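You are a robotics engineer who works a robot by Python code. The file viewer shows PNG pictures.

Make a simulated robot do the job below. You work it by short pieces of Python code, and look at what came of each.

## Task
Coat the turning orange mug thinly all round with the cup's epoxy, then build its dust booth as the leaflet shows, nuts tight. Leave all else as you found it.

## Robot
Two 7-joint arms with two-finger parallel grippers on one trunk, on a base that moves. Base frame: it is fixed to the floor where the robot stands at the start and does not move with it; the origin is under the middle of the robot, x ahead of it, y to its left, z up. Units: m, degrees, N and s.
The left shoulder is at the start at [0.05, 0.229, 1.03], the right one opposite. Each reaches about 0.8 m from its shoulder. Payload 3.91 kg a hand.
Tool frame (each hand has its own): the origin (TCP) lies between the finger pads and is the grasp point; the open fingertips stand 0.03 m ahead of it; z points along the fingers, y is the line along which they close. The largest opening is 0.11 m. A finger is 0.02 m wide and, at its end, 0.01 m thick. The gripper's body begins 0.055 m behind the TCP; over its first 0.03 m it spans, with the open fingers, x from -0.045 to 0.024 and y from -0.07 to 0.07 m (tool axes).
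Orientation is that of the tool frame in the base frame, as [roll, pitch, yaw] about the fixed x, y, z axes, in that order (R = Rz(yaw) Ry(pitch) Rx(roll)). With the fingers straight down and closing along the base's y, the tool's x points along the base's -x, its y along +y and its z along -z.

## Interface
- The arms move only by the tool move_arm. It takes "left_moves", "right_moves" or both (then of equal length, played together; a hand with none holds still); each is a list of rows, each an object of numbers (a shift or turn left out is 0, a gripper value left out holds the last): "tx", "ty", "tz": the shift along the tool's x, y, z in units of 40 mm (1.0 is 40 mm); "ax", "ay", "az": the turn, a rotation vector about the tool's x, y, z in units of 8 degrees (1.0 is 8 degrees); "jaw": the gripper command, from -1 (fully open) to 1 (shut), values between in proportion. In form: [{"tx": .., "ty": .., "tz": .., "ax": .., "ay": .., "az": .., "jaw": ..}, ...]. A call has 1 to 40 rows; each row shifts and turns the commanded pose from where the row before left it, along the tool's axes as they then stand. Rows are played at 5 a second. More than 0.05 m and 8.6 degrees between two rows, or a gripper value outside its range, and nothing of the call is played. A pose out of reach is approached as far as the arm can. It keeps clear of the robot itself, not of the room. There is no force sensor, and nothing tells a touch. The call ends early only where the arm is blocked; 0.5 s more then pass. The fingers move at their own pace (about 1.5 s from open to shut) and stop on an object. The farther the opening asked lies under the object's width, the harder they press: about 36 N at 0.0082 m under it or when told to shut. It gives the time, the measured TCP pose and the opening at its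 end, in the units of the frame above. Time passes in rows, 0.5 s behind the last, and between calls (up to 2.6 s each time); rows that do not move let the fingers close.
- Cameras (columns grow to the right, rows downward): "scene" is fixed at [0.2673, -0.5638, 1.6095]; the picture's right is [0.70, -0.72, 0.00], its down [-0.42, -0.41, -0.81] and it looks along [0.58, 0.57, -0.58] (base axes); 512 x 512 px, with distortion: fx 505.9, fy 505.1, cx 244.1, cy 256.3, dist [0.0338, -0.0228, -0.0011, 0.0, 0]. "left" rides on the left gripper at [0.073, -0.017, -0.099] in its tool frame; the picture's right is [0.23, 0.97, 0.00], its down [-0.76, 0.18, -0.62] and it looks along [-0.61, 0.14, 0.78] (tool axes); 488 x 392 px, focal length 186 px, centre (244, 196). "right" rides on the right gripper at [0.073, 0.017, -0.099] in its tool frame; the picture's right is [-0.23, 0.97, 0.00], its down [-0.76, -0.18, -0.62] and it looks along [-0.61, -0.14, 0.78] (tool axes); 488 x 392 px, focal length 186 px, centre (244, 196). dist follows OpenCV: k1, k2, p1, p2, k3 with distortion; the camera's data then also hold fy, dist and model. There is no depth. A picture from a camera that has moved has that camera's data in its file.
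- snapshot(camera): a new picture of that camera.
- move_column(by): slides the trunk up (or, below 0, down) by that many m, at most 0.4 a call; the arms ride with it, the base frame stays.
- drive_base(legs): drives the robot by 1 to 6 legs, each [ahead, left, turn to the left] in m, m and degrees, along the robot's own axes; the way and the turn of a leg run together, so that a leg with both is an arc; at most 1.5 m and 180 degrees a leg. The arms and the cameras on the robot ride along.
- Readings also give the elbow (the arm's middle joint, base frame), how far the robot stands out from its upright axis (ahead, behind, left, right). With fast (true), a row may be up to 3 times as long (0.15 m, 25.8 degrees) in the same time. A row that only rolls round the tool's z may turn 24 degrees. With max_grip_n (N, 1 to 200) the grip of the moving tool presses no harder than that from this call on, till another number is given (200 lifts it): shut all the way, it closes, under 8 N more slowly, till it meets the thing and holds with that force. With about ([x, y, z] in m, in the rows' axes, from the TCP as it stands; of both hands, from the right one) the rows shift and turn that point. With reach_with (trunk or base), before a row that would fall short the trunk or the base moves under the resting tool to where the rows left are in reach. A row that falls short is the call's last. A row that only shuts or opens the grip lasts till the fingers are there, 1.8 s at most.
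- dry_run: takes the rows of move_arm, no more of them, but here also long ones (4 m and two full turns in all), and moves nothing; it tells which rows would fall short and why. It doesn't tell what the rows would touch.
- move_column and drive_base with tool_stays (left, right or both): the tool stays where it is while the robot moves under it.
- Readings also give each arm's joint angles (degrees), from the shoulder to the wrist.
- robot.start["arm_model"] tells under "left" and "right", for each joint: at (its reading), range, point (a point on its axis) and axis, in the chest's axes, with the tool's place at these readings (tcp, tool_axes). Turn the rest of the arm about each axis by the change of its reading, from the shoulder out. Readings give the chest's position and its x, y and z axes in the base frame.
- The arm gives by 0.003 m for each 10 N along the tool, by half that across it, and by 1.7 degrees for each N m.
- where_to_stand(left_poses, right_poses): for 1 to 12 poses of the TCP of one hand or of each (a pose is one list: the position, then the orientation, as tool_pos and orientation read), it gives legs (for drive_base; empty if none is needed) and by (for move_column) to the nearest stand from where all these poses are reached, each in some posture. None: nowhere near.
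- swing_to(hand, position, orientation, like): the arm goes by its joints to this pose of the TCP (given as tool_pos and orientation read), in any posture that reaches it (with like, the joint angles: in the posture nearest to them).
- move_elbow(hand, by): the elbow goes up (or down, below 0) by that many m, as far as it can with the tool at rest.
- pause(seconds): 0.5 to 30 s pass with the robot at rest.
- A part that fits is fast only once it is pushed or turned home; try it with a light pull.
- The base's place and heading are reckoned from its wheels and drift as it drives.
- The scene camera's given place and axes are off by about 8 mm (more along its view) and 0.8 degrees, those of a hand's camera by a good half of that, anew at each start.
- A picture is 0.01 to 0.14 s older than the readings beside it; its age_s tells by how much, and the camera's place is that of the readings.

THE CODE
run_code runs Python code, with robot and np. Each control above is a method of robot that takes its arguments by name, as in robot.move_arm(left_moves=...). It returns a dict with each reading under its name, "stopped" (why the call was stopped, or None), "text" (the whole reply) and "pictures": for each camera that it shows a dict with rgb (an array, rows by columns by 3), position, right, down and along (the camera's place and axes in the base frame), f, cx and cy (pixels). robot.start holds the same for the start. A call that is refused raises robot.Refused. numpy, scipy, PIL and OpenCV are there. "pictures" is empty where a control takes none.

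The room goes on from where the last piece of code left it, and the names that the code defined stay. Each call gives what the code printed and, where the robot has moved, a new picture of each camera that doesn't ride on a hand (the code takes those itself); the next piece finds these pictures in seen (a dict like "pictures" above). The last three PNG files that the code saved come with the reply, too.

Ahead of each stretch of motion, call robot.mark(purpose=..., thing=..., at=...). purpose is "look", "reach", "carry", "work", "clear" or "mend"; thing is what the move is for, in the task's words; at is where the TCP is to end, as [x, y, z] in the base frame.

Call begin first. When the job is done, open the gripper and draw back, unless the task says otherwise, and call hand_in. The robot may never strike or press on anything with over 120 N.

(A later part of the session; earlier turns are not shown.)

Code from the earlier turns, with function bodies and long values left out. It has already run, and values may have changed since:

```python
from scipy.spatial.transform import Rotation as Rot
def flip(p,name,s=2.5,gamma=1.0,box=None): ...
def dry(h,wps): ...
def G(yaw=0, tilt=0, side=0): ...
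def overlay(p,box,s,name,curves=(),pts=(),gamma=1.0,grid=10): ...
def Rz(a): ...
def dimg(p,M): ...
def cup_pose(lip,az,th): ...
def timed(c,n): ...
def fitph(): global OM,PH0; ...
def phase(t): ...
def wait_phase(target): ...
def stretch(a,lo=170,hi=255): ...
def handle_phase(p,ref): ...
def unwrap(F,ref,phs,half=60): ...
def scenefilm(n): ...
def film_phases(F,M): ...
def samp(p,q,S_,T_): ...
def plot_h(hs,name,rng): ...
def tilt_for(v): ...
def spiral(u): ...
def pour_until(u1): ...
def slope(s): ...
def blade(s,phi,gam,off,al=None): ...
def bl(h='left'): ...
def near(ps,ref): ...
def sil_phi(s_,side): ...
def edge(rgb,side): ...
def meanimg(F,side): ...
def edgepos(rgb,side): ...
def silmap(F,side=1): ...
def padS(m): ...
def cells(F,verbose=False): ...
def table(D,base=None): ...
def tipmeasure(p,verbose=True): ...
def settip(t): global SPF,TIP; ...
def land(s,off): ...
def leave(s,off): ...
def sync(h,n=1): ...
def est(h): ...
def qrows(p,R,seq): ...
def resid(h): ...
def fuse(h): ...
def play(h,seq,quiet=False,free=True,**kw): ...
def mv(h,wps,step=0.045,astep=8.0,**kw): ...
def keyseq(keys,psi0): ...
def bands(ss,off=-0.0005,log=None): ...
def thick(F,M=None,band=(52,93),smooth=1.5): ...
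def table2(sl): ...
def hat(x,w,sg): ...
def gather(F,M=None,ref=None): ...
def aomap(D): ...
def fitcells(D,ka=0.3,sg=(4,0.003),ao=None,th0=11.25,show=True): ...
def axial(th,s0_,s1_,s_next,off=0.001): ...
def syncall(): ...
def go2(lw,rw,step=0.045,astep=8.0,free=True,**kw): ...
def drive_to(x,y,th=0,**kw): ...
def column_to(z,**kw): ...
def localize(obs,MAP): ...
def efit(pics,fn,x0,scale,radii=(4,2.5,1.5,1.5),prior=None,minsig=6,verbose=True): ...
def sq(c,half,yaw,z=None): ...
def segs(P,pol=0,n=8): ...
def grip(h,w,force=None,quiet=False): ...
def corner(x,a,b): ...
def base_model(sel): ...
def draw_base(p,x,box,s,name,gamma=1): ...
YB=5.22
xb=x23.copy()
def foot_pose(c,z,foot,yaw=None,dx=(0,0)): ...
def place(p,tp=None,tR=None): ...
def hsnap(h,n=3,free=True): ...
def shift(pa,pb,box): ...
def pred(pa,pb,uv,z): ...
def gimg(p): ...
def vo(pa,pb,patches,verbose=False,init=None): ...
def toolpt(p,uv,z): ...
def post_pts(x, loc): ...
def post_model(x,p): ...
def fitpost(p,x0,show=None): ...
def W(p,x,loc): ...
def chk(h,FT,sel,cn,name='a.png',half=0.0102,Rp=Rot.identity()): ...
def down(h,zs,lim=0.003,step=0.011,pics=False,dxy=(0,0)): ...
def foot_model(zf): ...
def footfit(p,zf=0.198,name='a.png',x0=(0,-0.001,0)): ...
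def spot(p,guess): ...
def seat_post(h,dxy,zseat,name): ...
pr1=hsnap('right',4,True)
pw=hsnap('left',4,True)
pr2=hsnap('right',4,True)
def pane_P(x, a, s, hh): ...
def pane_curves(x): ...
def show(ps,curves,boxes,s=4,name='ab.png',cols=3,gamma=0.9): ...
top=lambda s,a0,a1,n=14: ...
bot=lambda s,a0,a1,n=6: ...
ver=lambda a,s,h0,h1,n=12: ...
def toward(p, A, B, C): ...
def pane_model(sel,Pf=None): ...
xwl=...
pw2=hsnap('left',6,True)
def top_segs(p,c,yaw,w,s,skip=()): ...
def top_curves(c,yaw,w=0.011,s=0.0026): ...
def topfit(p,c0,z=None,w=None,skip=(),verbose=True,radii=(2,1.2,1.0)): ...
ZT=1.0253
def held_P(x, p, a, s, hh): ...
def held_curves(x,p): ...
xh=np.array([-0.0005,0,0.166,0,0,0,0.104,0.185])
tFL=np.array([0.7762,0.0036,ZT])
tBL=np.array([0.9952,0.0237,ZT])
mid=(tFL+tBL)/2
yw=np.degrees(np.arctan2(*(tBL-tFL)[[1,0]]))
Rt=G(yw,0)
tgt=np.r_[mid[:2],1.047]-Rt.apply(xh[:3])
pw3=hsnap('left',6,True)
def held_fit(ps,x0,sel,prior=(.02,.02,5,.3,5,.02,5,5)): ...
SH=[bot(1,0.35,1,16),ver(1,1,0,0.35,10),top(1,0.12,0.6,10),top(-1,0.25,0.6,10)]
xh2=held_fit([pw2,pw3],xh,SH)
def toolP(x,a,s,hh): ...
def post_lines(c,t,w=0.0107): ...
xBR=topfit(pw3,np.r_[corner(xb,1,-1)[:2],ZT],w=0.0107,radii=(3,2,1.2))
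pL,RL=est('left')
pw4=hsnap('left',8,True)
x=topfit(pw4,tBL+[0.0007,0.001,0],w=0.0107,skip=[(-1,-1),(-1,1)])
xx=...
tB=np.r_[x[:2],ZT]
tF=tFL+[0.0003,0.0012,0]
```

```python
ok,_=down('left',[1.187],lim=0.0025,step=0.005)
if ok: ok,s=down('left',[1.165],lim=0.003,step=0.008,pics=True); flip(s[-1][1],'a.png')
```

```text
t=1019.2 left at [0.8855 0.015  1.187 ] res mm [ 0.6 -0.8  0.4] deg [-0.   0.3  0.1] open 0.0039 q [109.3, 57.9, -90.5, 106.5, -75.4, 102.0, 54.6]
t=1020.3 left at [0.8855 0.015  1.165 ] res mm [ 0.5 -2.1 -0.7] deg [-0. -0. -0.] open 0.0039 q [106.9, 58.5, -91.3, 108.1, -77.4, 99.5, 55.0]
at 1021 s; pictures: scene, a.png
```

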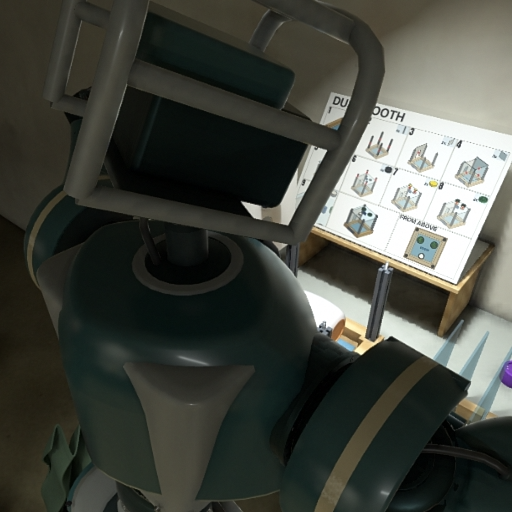

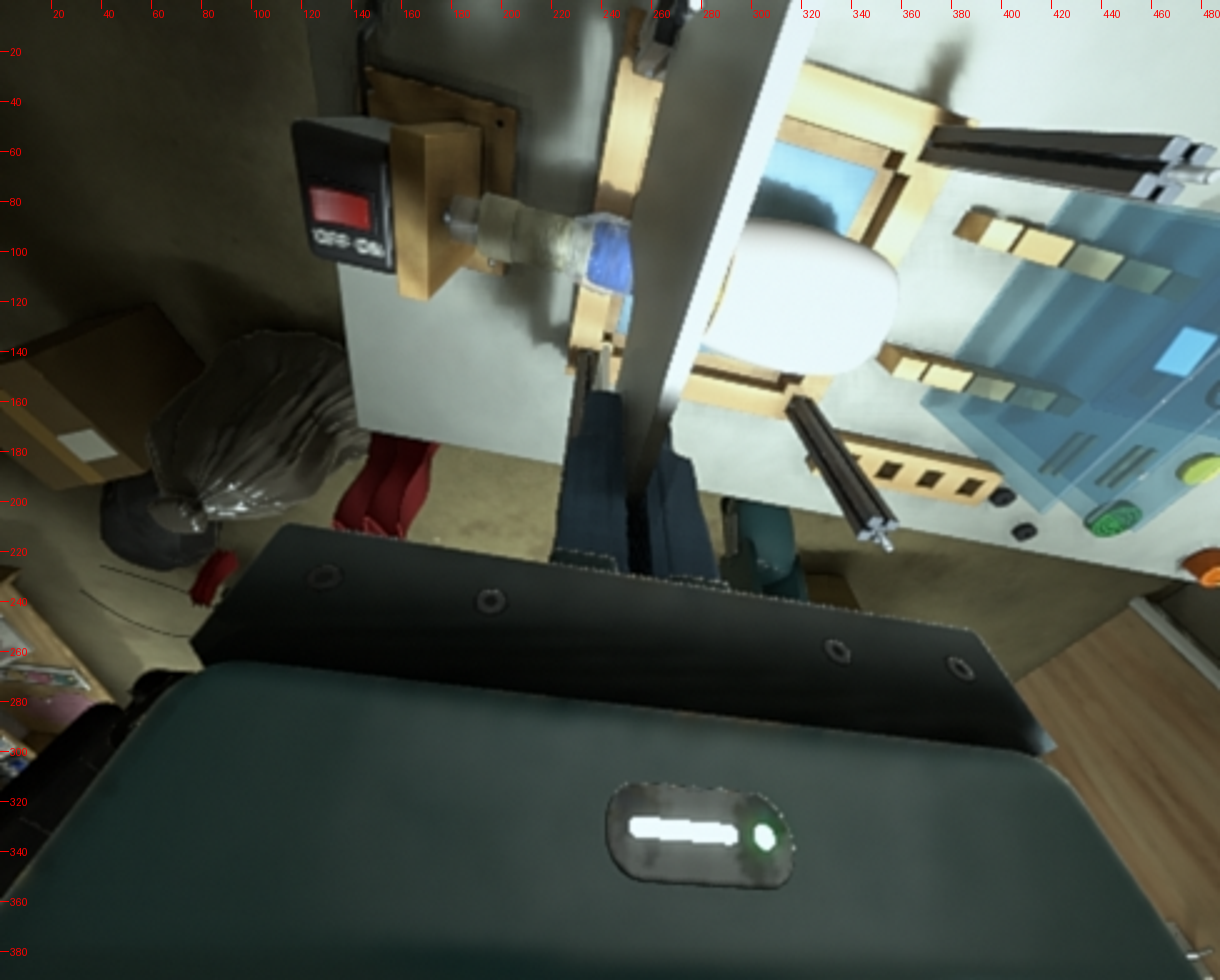

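```python
print(shift(pw4,s[-1][1],(290,0,335,40)))
ok,s=down('left',[1.135,1.105,1.075,1.045,1.018],lim=0.004,step=0.015,dxy=(0.0003,-0.0004))
if ok:
    robot.mark(purpose='work',thing='press the white wall home',at=[0.886,0.0146,1.006])
    ok,s=down('left',[1.001],lim=0.02,step=0.009,pics=True); pw5=s[-1][1]; flip(pw5,'a.png'); print(pw5['tp'])
```

```text
(array([ 1.08, -3.23], dtype=float32), 0.995)
t=1024.4 left at [0.8858 0.0146 1.135 ] res mm [-1.3  0.1 -0.2] deg [-0. -0. -0.] open 0.0039 q [103.6, 59.6, -92.6, 110.0, -80.3, 96.0, 55.2]
t=1025.4 left at [0.8858 0.0146 1.105 ] res mm [-0.8 -1.1  0.4] deg [-0. -0. -0.] open 0.0039 q [101.7, 60.1, -95.8, 111.0, -83.0, 91.8, 55.2]
t=1026.3 left at [0.8858 0.0146 1.075 ] res mm [-0.  -0.8  0. ] deg [-0. -0. -0.] open 0.0039 q [98.2, 60.3, -97.1, 111.4, -86.2, 88.3, 55.2]
t=1027.2 left at [0.8858 0.0146 1.045 ] res mm [1.2 1.1 0.5] deg [-0.   0.1 -0. ] open 0.0039 q [94.8, 60.3, -98.5, 111.3, -89.3, 84.9, 55.3]
t=1028.2 left at [0.8858 0.0146 1.018 ] res mm [-0.2 -0.4  0.7] deg [-0.1  0.  -0. ] open 0.0039 q [91.7, 60.1, -99.7, 111.1, -92.1, 81.8, 55.5]
t=1029.1 left at [0.8858 0.0146 1.001 ] res mm [ 0.2 -0.7  4.5] deg [ 0.1  0.1 -0. ] open 0.0039 q [90.0, 59.4, -100.3, 110.4, -93.5, 80.4, 55.7]
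[0.886  0.0139 1.0055]
at 1030 s; pictures: scene, a.png
```

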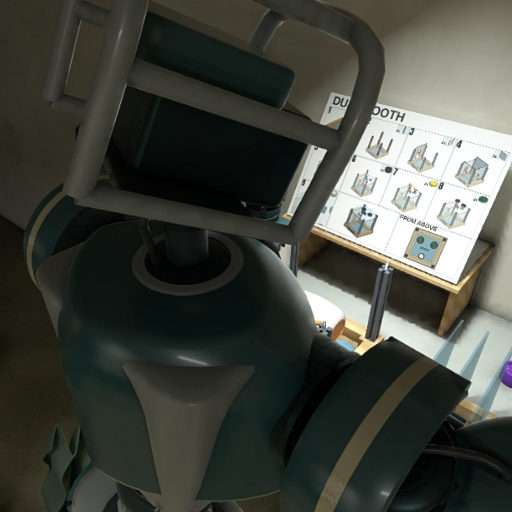

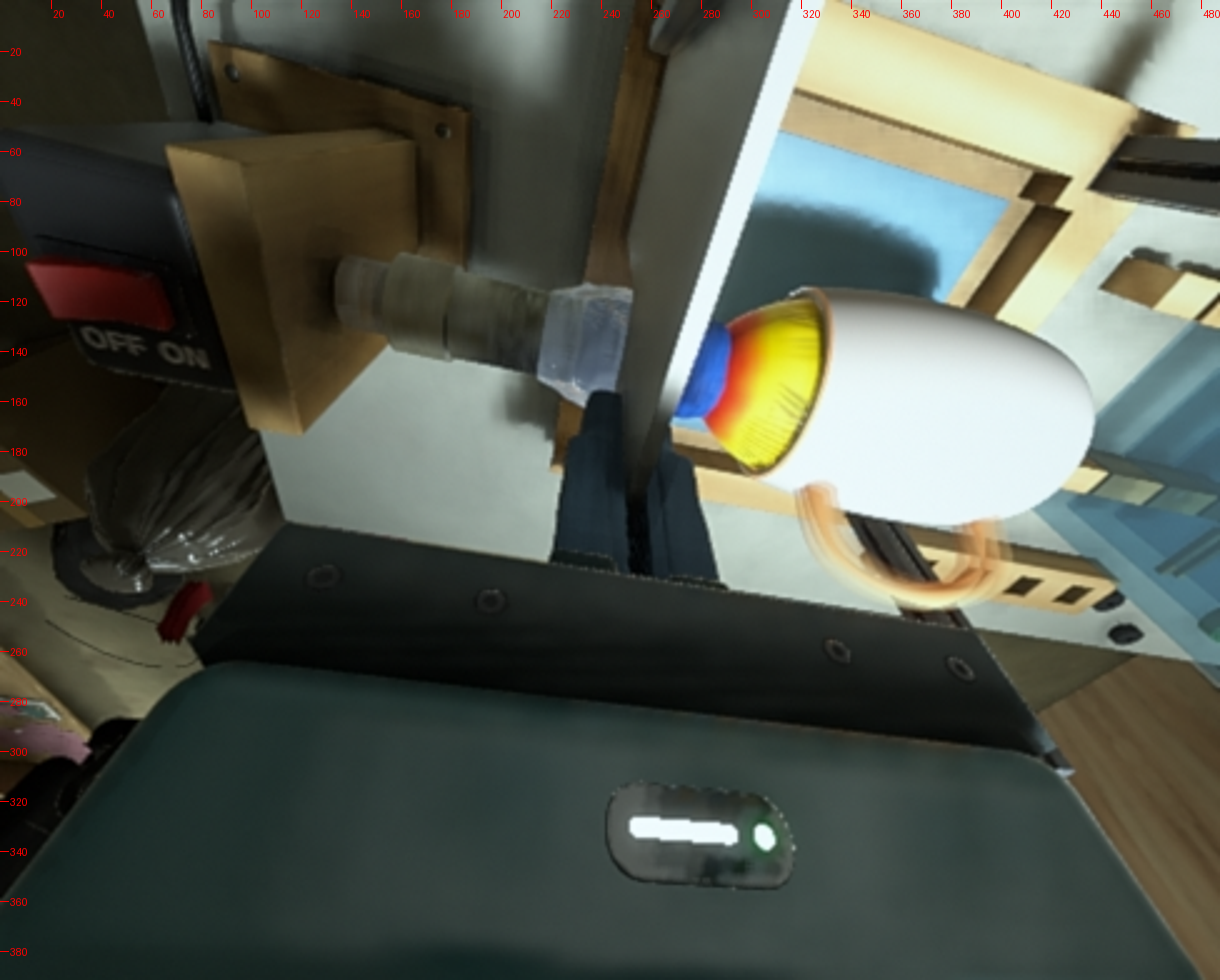

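```python
ok,s=down('left',[0.996],lim=0.02,step=0.009,pics=True); pr=s[-1][1]
ok,s=down('left',[1.0075],lim=0.02,step=0.006,pics=True); p=s[0][1]
PT5=[((82,15,110,40),0.812),((165,40,192,62),0.812),((400,62,445,92),0.84),((60,55,170,70),0.95),((10,100,80,135),0.95),((385,222,450,252),0.83)]
a,R=vo(pr,p,PT5); print(np.round(pr['tp'],4),np.round(p['tp'],4),'->',np.round(a,4))
p0,R0=est('left')
r=mv('left',[((p0[0],p0[1],1.003),None)],free=False,step=0.007)
XP=[np.array(xwl)+np.r_[Rz(5.05).apply([0,-0.045*k,0])[:2],0,0,0,0,0,0] for k in(1,2,3)]
for x in XP: x[5]=0.185; x[6]=0.004
cv=sum([pane_curves(x)[:1] for x in XP],[])
show([pw,pr2,pr1],cv,[(250,0,440,235),(0,20,200,215),(255,0,400,130)],s=4,cols=2)
```

```text
t=1033.1 left at [0.8858 0.0146 0.996 ] res mm [-0.3 -1.2  9.8] deg [0.3 0.1 0.1] open 0.0039 q [89.9, 59.2, -100.2, 110.1, -93.6, 80.5, 55.7]
t=1034.6 left at [0.8858 0.0146 1.0075] res mm [-0.6 -1.1 -0.2] deg [-0.   0.1  0.1] open 0.0039 q [90.2, 59.6, -99.9, 110.8, -93.4, 80.9, 56.0]
[0.8855 0.0134 1.0058] [0.8852 0.0135 1.0073] -> [0.8852 0.0132 1.009 ]
t=1036.0 left at [0.8858 0.0146 1.003 ] res mm [-0.2 -0.1  1.8] deg [ 0.2 -0.  -0. ] open 0.0039 q [91.1, 59.3, -101.7, 110.5, -93.3, 79.8, 55.9]
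at 1036 s; pictures: scene, t.png, ab.png
```

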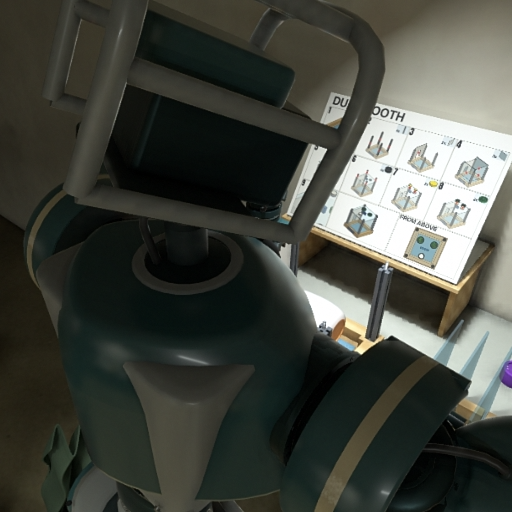

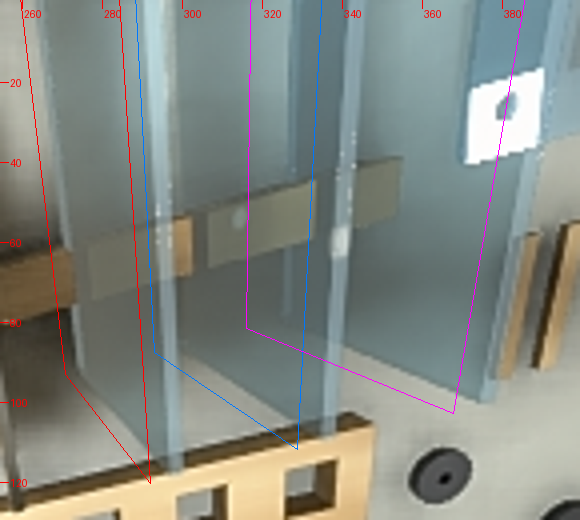

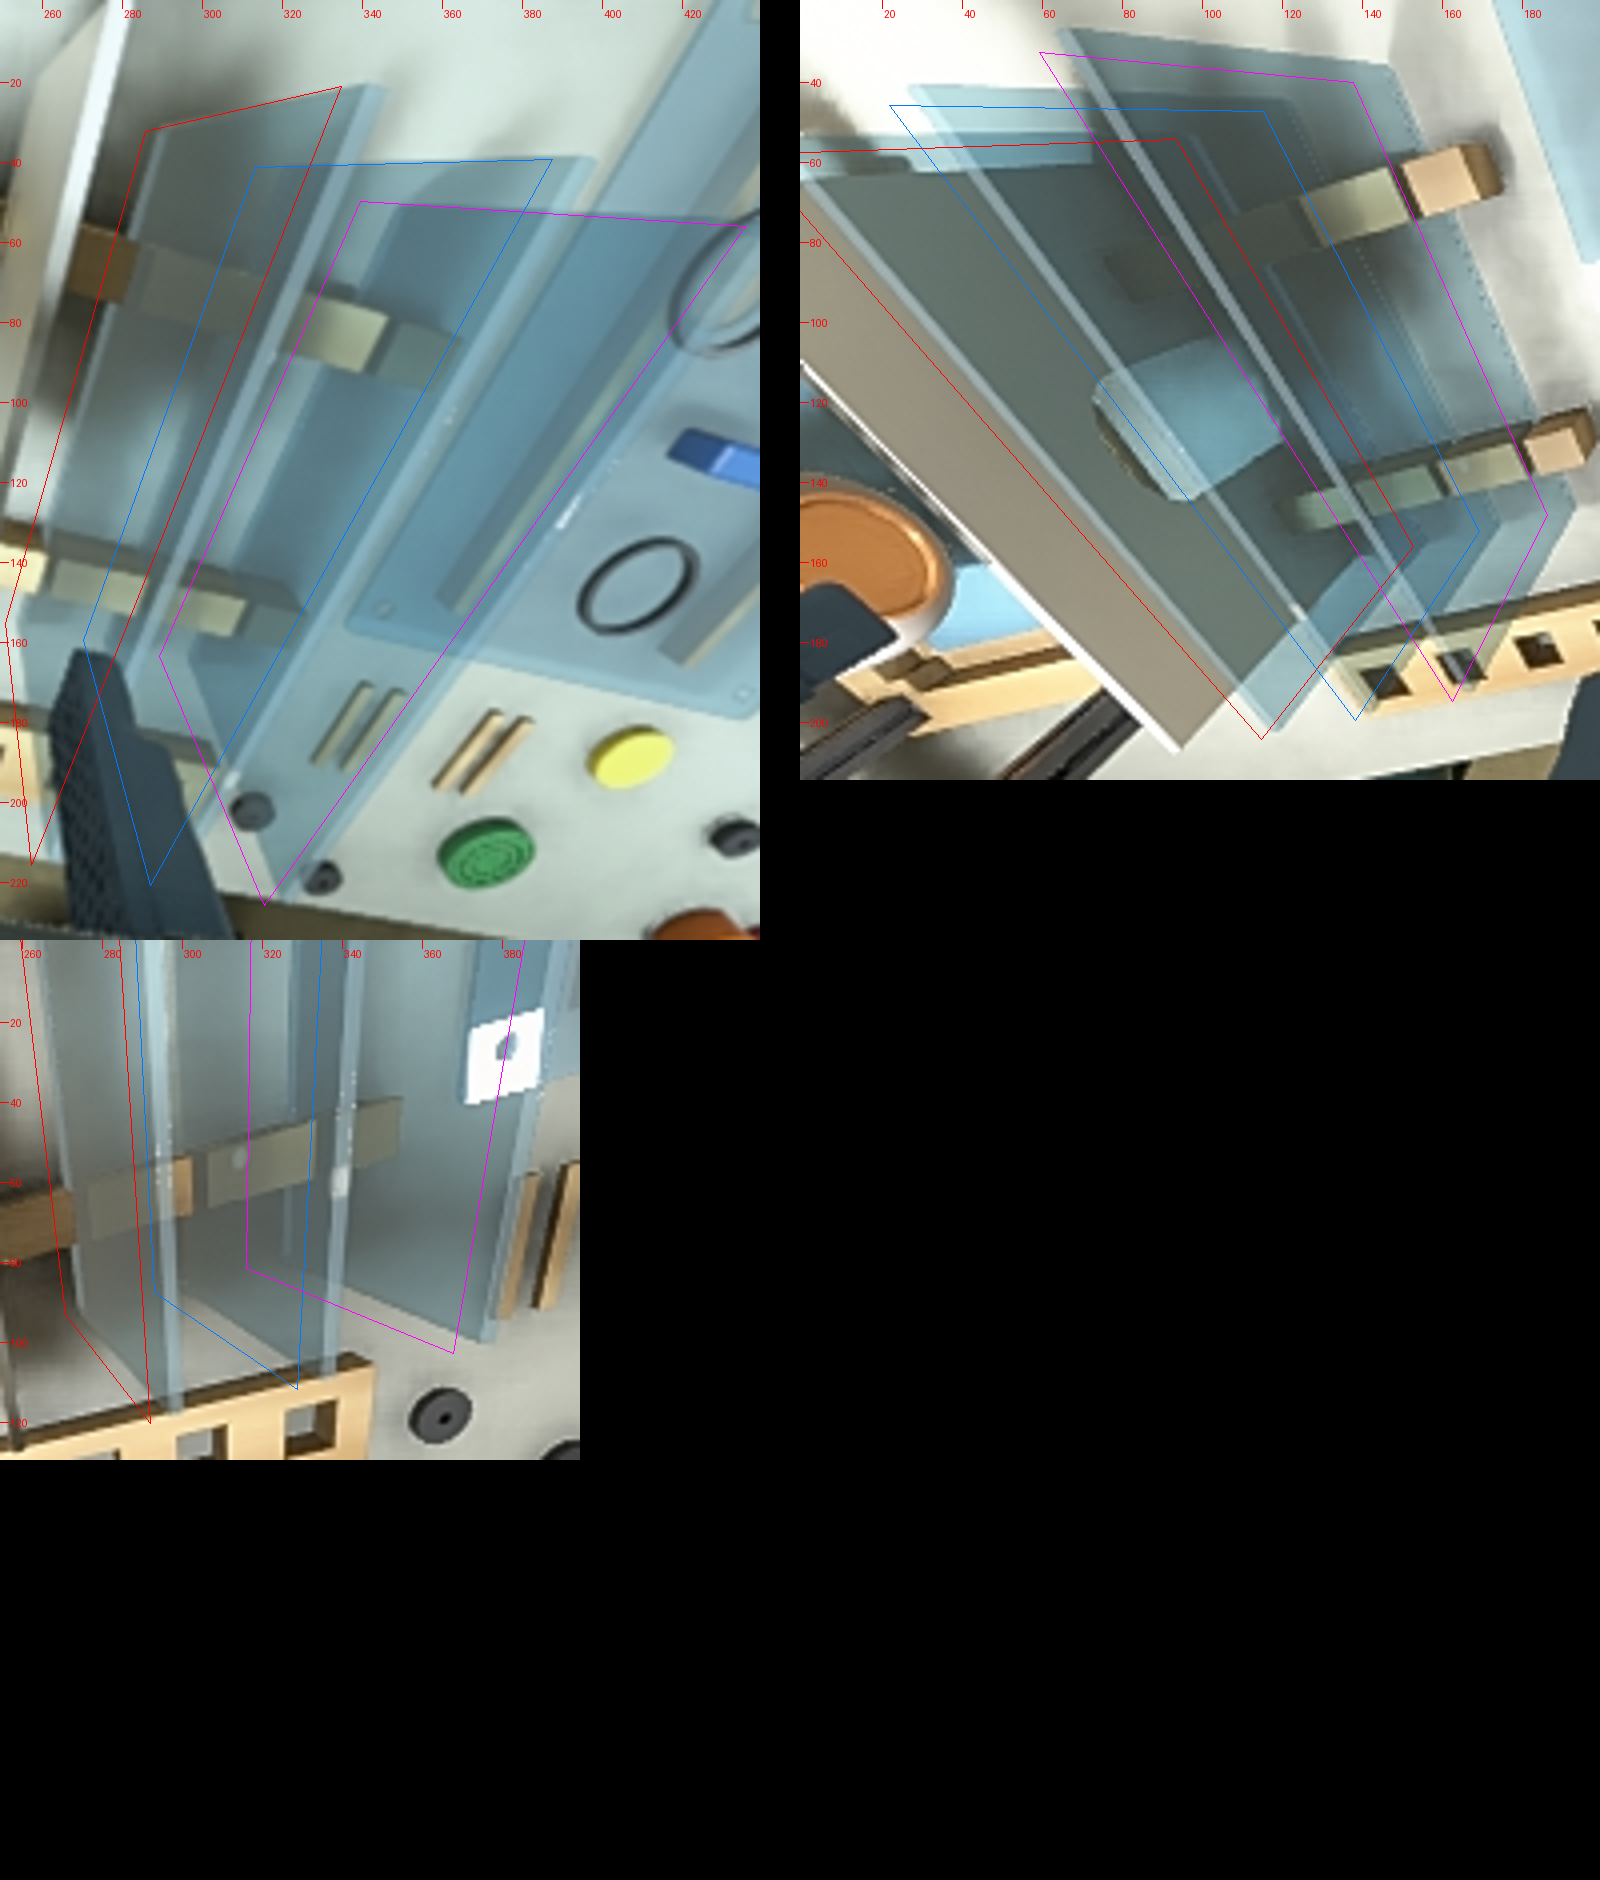

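```python
XL=[];XR=[]
for k in(1,2,3):
    x0=np.array(xwl)+np.r_[Rz(5.05).apply([0.0005,-0.047*k,0])[:2],0,0,0,0,0,0]; x0[5]=0.185; x0[6]=0.004
    S={id(pw):[top(1,-0.3,1),top(-1,-0.3,1),ver(1,1,0.1,1),bot(1,0.6,1)],id(pw2):[top(-1,-0.9,0.9),ver(1,1,0.85,1,4)],
       id(pr2):[top(1,-0.9,0.5),top(-1,-0.9,0.5),ver(1,-1,0.2,0.8),ver(-1,-1,0,0.5),bot(-1,0.6,1),bot(-1,-0.4,0.4)],id(pr1):[top(1,-1,-0.2),top(-1,-1,-0.2),ver(-1,1,0.4,1),bot(1,-1,-0.6)]}
    sc=[1e-3,1e-3,0.2,0.2,1e-3,1e-3,1e-3,1e-3]
    xl=efit([pw],pane_model(S),x0,sc,radii=(3,2,1.2),prior=[.02,.02,.3,.3,10,10,10,10],minsig=3)
    xr=efit([pr2,pr1],pane_model(S),x0+[0.002,-0.0024,0,0,0,0,0,0],sc,radii=(3,2,1.2),prior=[.02,.02,.3,.3,10,10,10,10],minsig=3)
    XL.append(xl); XR.append(xr)
show([pw],sum([pane_curves(x)[:1] for x in XL],[]),[(250,0,460,235)],s=4,cols=1,name='a.png')
show([pr2,pr1],sum([pane_curves(x)[1:] for x in XR],[]),[(0,20,200,215),(255,0,400,130)],s=4,cols=2)
```

```text
efit [ 0.9324 -0.3574  5.0439  1.4977  0.104   0.185   0.004   0.8   ] n 53 med|r| 0.05
efit [ 0.9317 -0.359   4.9118  1.4911  0.104   0.1841  0.004   0.8   ] n 116 med|r| 0.13
efit [ 0.9361 -0.4024  4.7914  1.4337  0.104   0.185   0.004   0.8   ] n 48 med|r| 0.11
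efit [ 0.9359 -0.4085  4.9501  0.1862  0.104   0.1843  0.004   0.8   ] n 117 med|r| 0.14
efit [ 0.9394 -0.4441  4.9879  2.3792  0.104   0.185   0.004   0.8   ] n 50 med|r| 0.21
efit [ 0.9408 -0.458   5.0061 -1.2409  0.1044  0.185   0.004   0.8   ] n 112 med|r| 0.13
at 1036 s; pictures: a.png, t.png, ab.png
```

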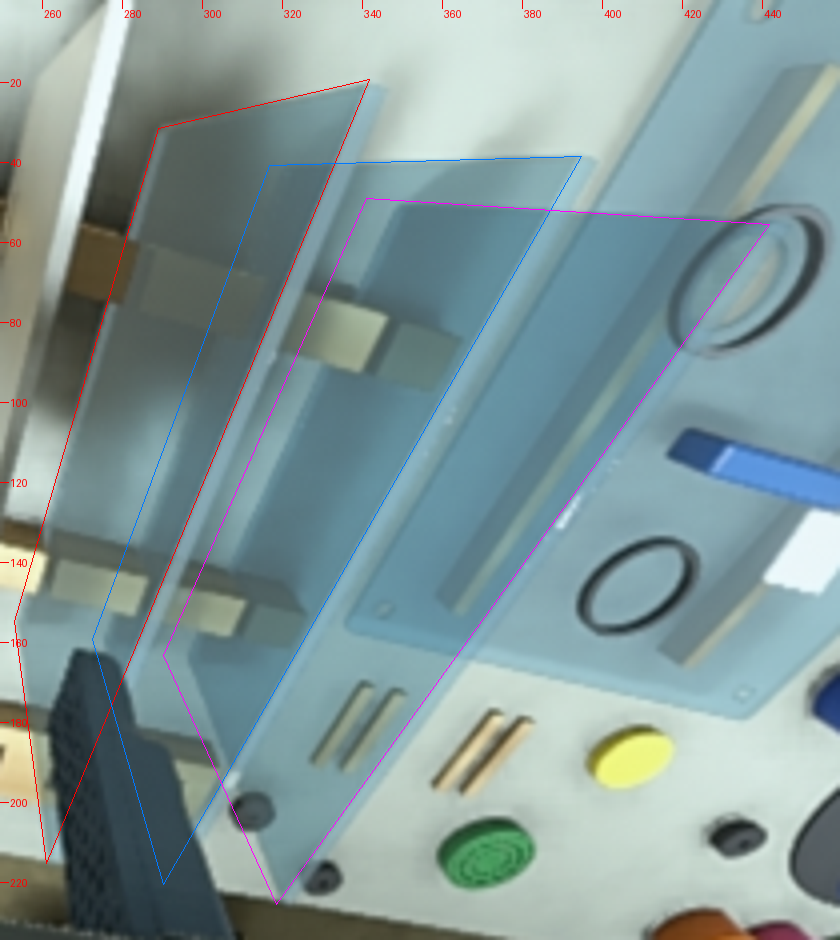

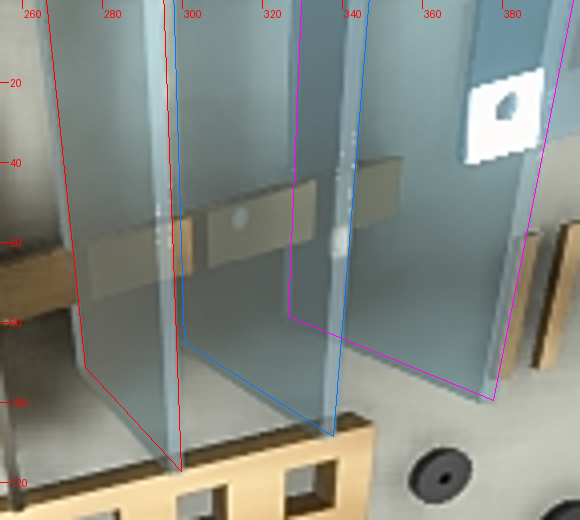

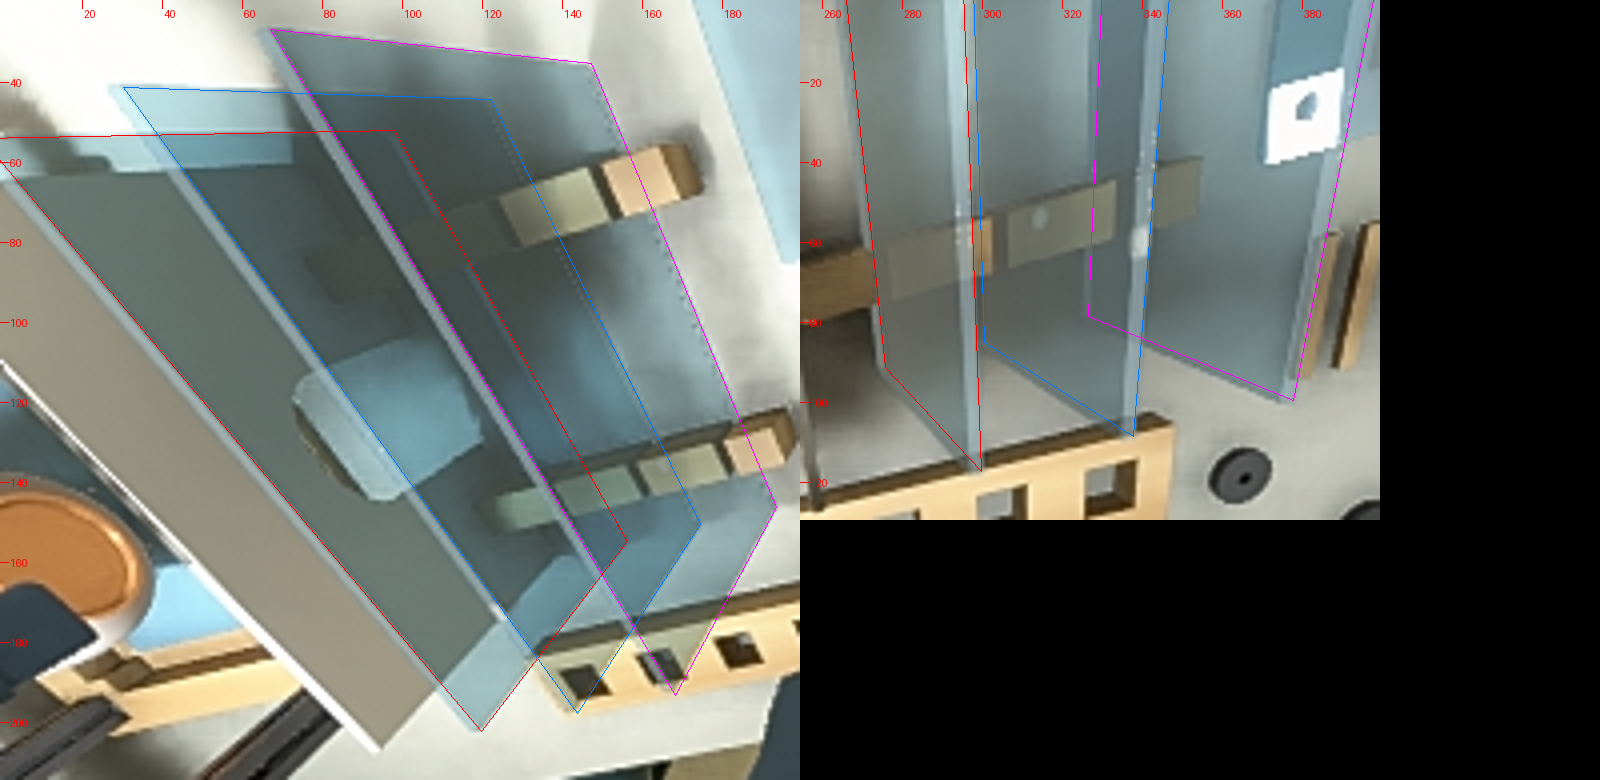

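```python
robot.mark(purpose='clear',thing='white slotted wall',at=[0.8858,0.0146,1.10])
grip('left',0.026)
r=mv('left',[((0.8858,0.0146,1.095),None),((0.905,-0.04,1.125),None)])
pa1=hsnap('left',4,True)
robot.mark(purpose='reach',thing='first clear pane',at=[0.932,-0.3585,0.965])
r=mv('left',[((0.925,-0.30,1.115),G(5.0,0)),((0.932,-0.3595,1.07),None)])
pq=hsnap('left',4,True)
S={id(pq):[top(1,0.2,1),top(-1,-0.6,0.9),ver(1,1,0,0.6,6),bot(1,0.6,1),bot(1,-0.3,0.3)]}
x=efit([pq],pane_model(S),XL[0],sc,radii=(3,2,1.2),prior=[.02,.02,.3,.3,10,10,10,10],minsig=3)
overlay(pq,(200,0,320,215),5,'a.png',pane_curves(x)); flip(pa1,'b.png')
```

```text
t=1036.8 left grip open 0.0255 res mm [-0.4 -1.3  0.9] deg [ 0.2 -0.  -0. ]
t=1038.5 left at [ 0.905 -0.04   1.125] res mm [-1.3 -0.1  2.4] deg [0.1 0.2 0.2] open 0.0255 q [102.4, 49.6, -93.6, 106.3, -80.6, 93.4, 61.3]
t=1041.6 left at [ 0.932  -0.3595  1.07  ] res mm [-0.3 -1.  -2.1] deg [ 0.2  0.1 -0.3] open 0.0255 q [95.6, -6.9, -96.0, 65.6, -82.1, 86.5, 76.1]
efit [ 0.933  -0.3585  5.3023  1.4523  0.104   0.185   0.004   0.8   ] n 46 med|r| 0.05
at 1042 s; pictures: scene, a.png, b.png
```

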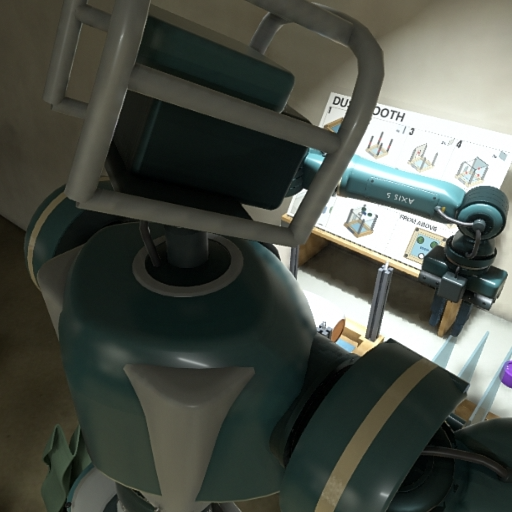

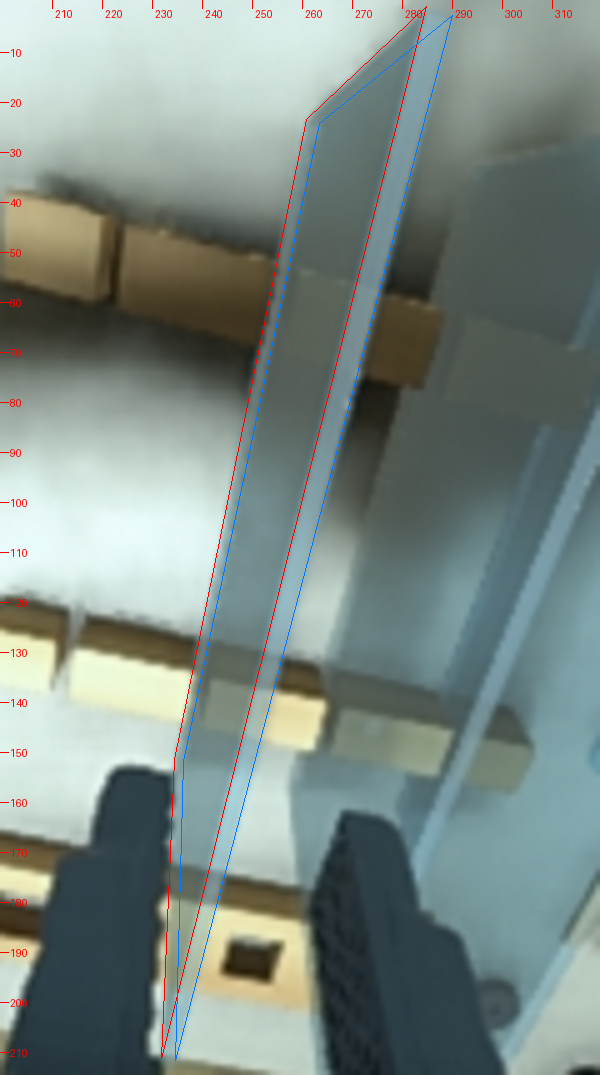

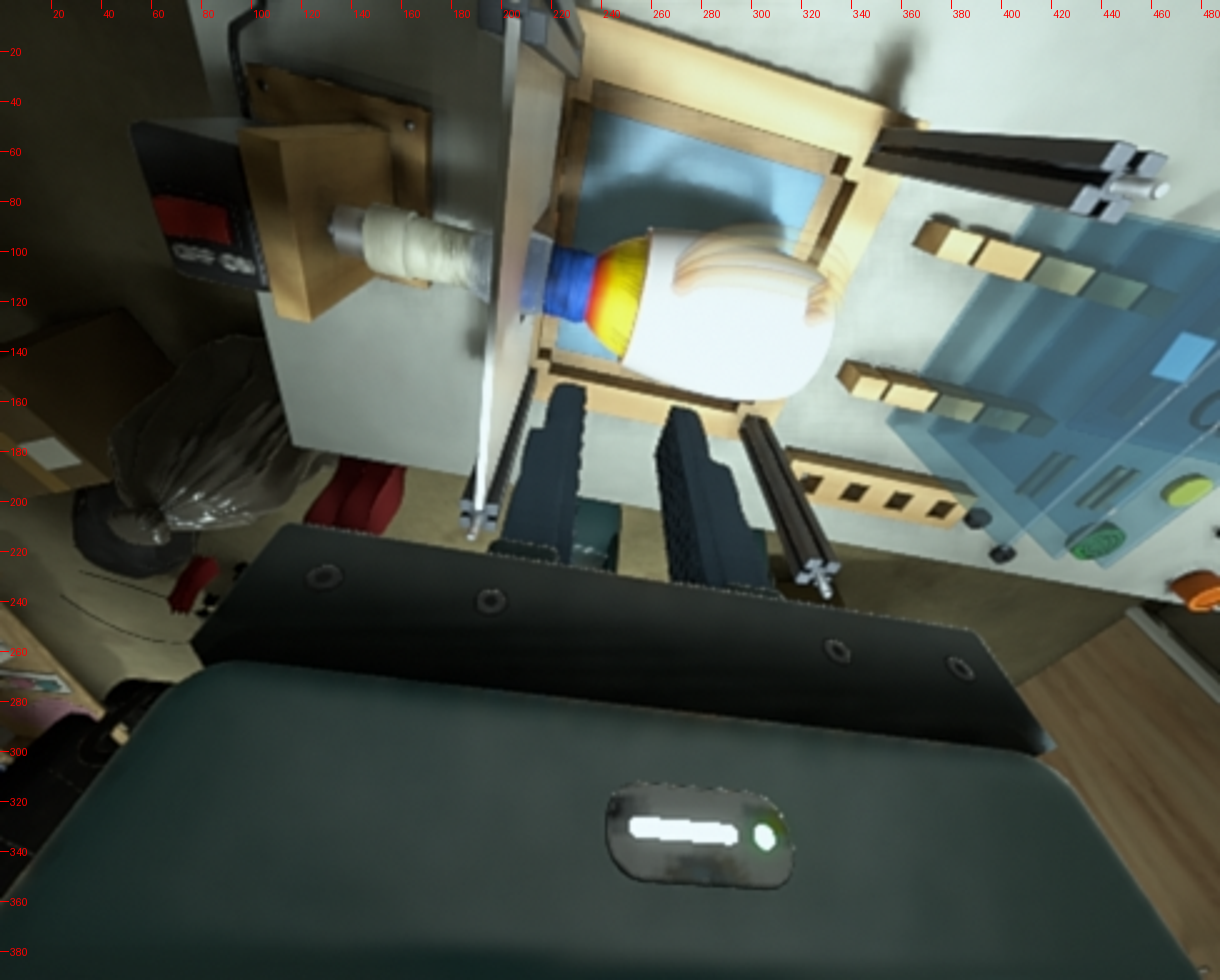

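```python
r=mv('left',[((0.9326,-0.3603,1.02),None),((0.9326,-0.3597,0.965),None)],step=0.03)
grip('left',None)
robot.mark(purpose='carry',thing='clear pane to the back of the booth',at=[1.005,-0.086,1.20])
r=mv('left',[((0.9326,-0.359,1.01),None,None,0.015),((0.9326,-0.359,1.15),None)])
pq2=hsnap('left',6,True)
xh=held_fit([pq2],np.array([0.0005,0,0.166,0,0,0,0.104,0.185]),SH)
overlay(pq2,(225,0,335,200),5,'a.png',held_curves(xh,pq2))
tBR=np.array([1.0152,-0.1955,ZT]); mid=(tBR+tBL)/2; yw=np.degrees(np.arctan2(*(tBR-tBL)[[1,0]])); Rt=G(yw,0); tgt=np.r_[mid[:2],1.047]-Rt.apply(xh[:3]); print(tgt,yw)
WP=[((0.9326,-0.357,1.20),None),((0.935,-0.33,1.238),G(-2,0)),((0.965,-0.19,1.238),G(-55,0)),((1.002,-0.095,1.235),Rt),(tgt+[0,0,0.01],Rt,None,0.02),(tgt,Rt,None,0.01)]
dry('left',WP)
```

```text
t=1046.3 left at [ 0.9326 -0.3597  0.965 ] res mm [-1.  -0.7 -2. ] deg [ 0.2  0.1 -0.2] open 0.0255 q [85.6, -8.7, -102.7, 62.0, -88.2, 77.6, 75.0]
t=1047.2 left grip open 0.0039 res mm [-1.  -0.1 -1.2] deg [ 0.2  0.1 -0.1]
t=1049.4 left at [ 0.9326 -0.359   1.15  ] res mm [-1.5  0.1  0.2] deg [ 0.1  0.1 -0.2] open 0.0039 q [103.0, -7.4, -90.6, 62.6, -77.5, 94.1, 74.4]
efit [ 0.0001 -0.0006  0.166   0.246   0.0001  0.3126  0.104   0.185 ] n 53 med|r| 0.03
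[ 1.0046 -0.0858  1.213 ] -84.78671759524471
every row is in reach
at 1052 s; pictures: scene, a.png
```

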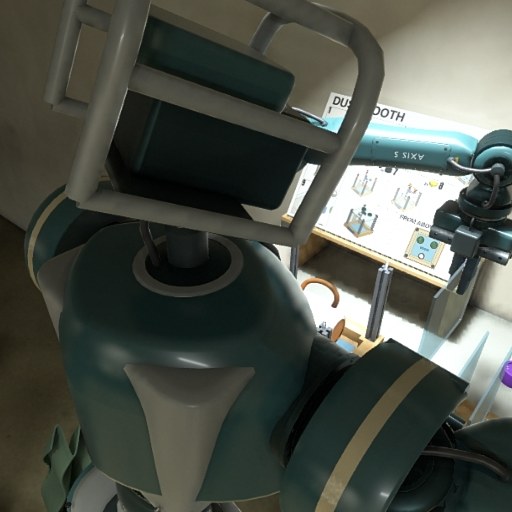

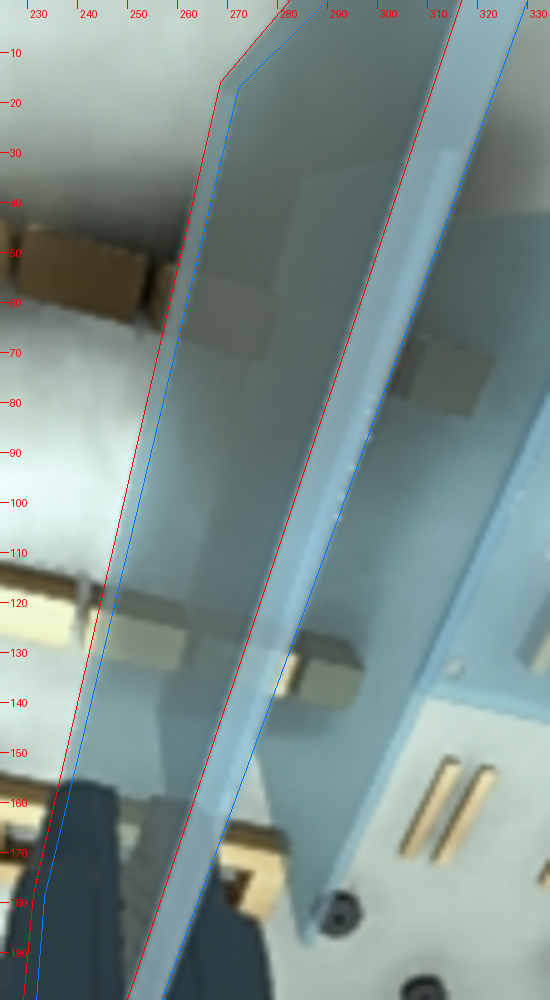

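```python
go2(WP,[((0.935,-0.54,1.125),None),((0.9405,-0.4565,1.07),G(5.0,0))])
pq3=hsnap('left',8,True); flip(pq3,'b.png'); pq4=hsnap('right',4,True); flip(pq4,'c.png')
overlay(pq3,(245,0,295,50),20,'a.png',held_curves(xh,pq3)+top_curves(tBR,YB,0.0107),grid=5,gamma=0.8)
```

```text
t=1058.1 left at [ 1.0046 -0.0859  1.213 ] res mm [-0.7  1.  -1.1] deg [ 0.  -0.2  0.1] open 0.0039 q [107.3, 28.3, -89.7, 71.7, -78.1, 102.6, -40.8]
t=1058.1 right at [ 0.9405 -0.4565  1.07  ] res mm [0.  1.1 0.3] deg [-0.1 -0.1 -0.3] open 0.0256 q [107.7, 43.2, -111.6, 99.9, -78.9, 78.9, 49.2]
at 1061 s; pictures: scene, b.png, c.png, a.png
```

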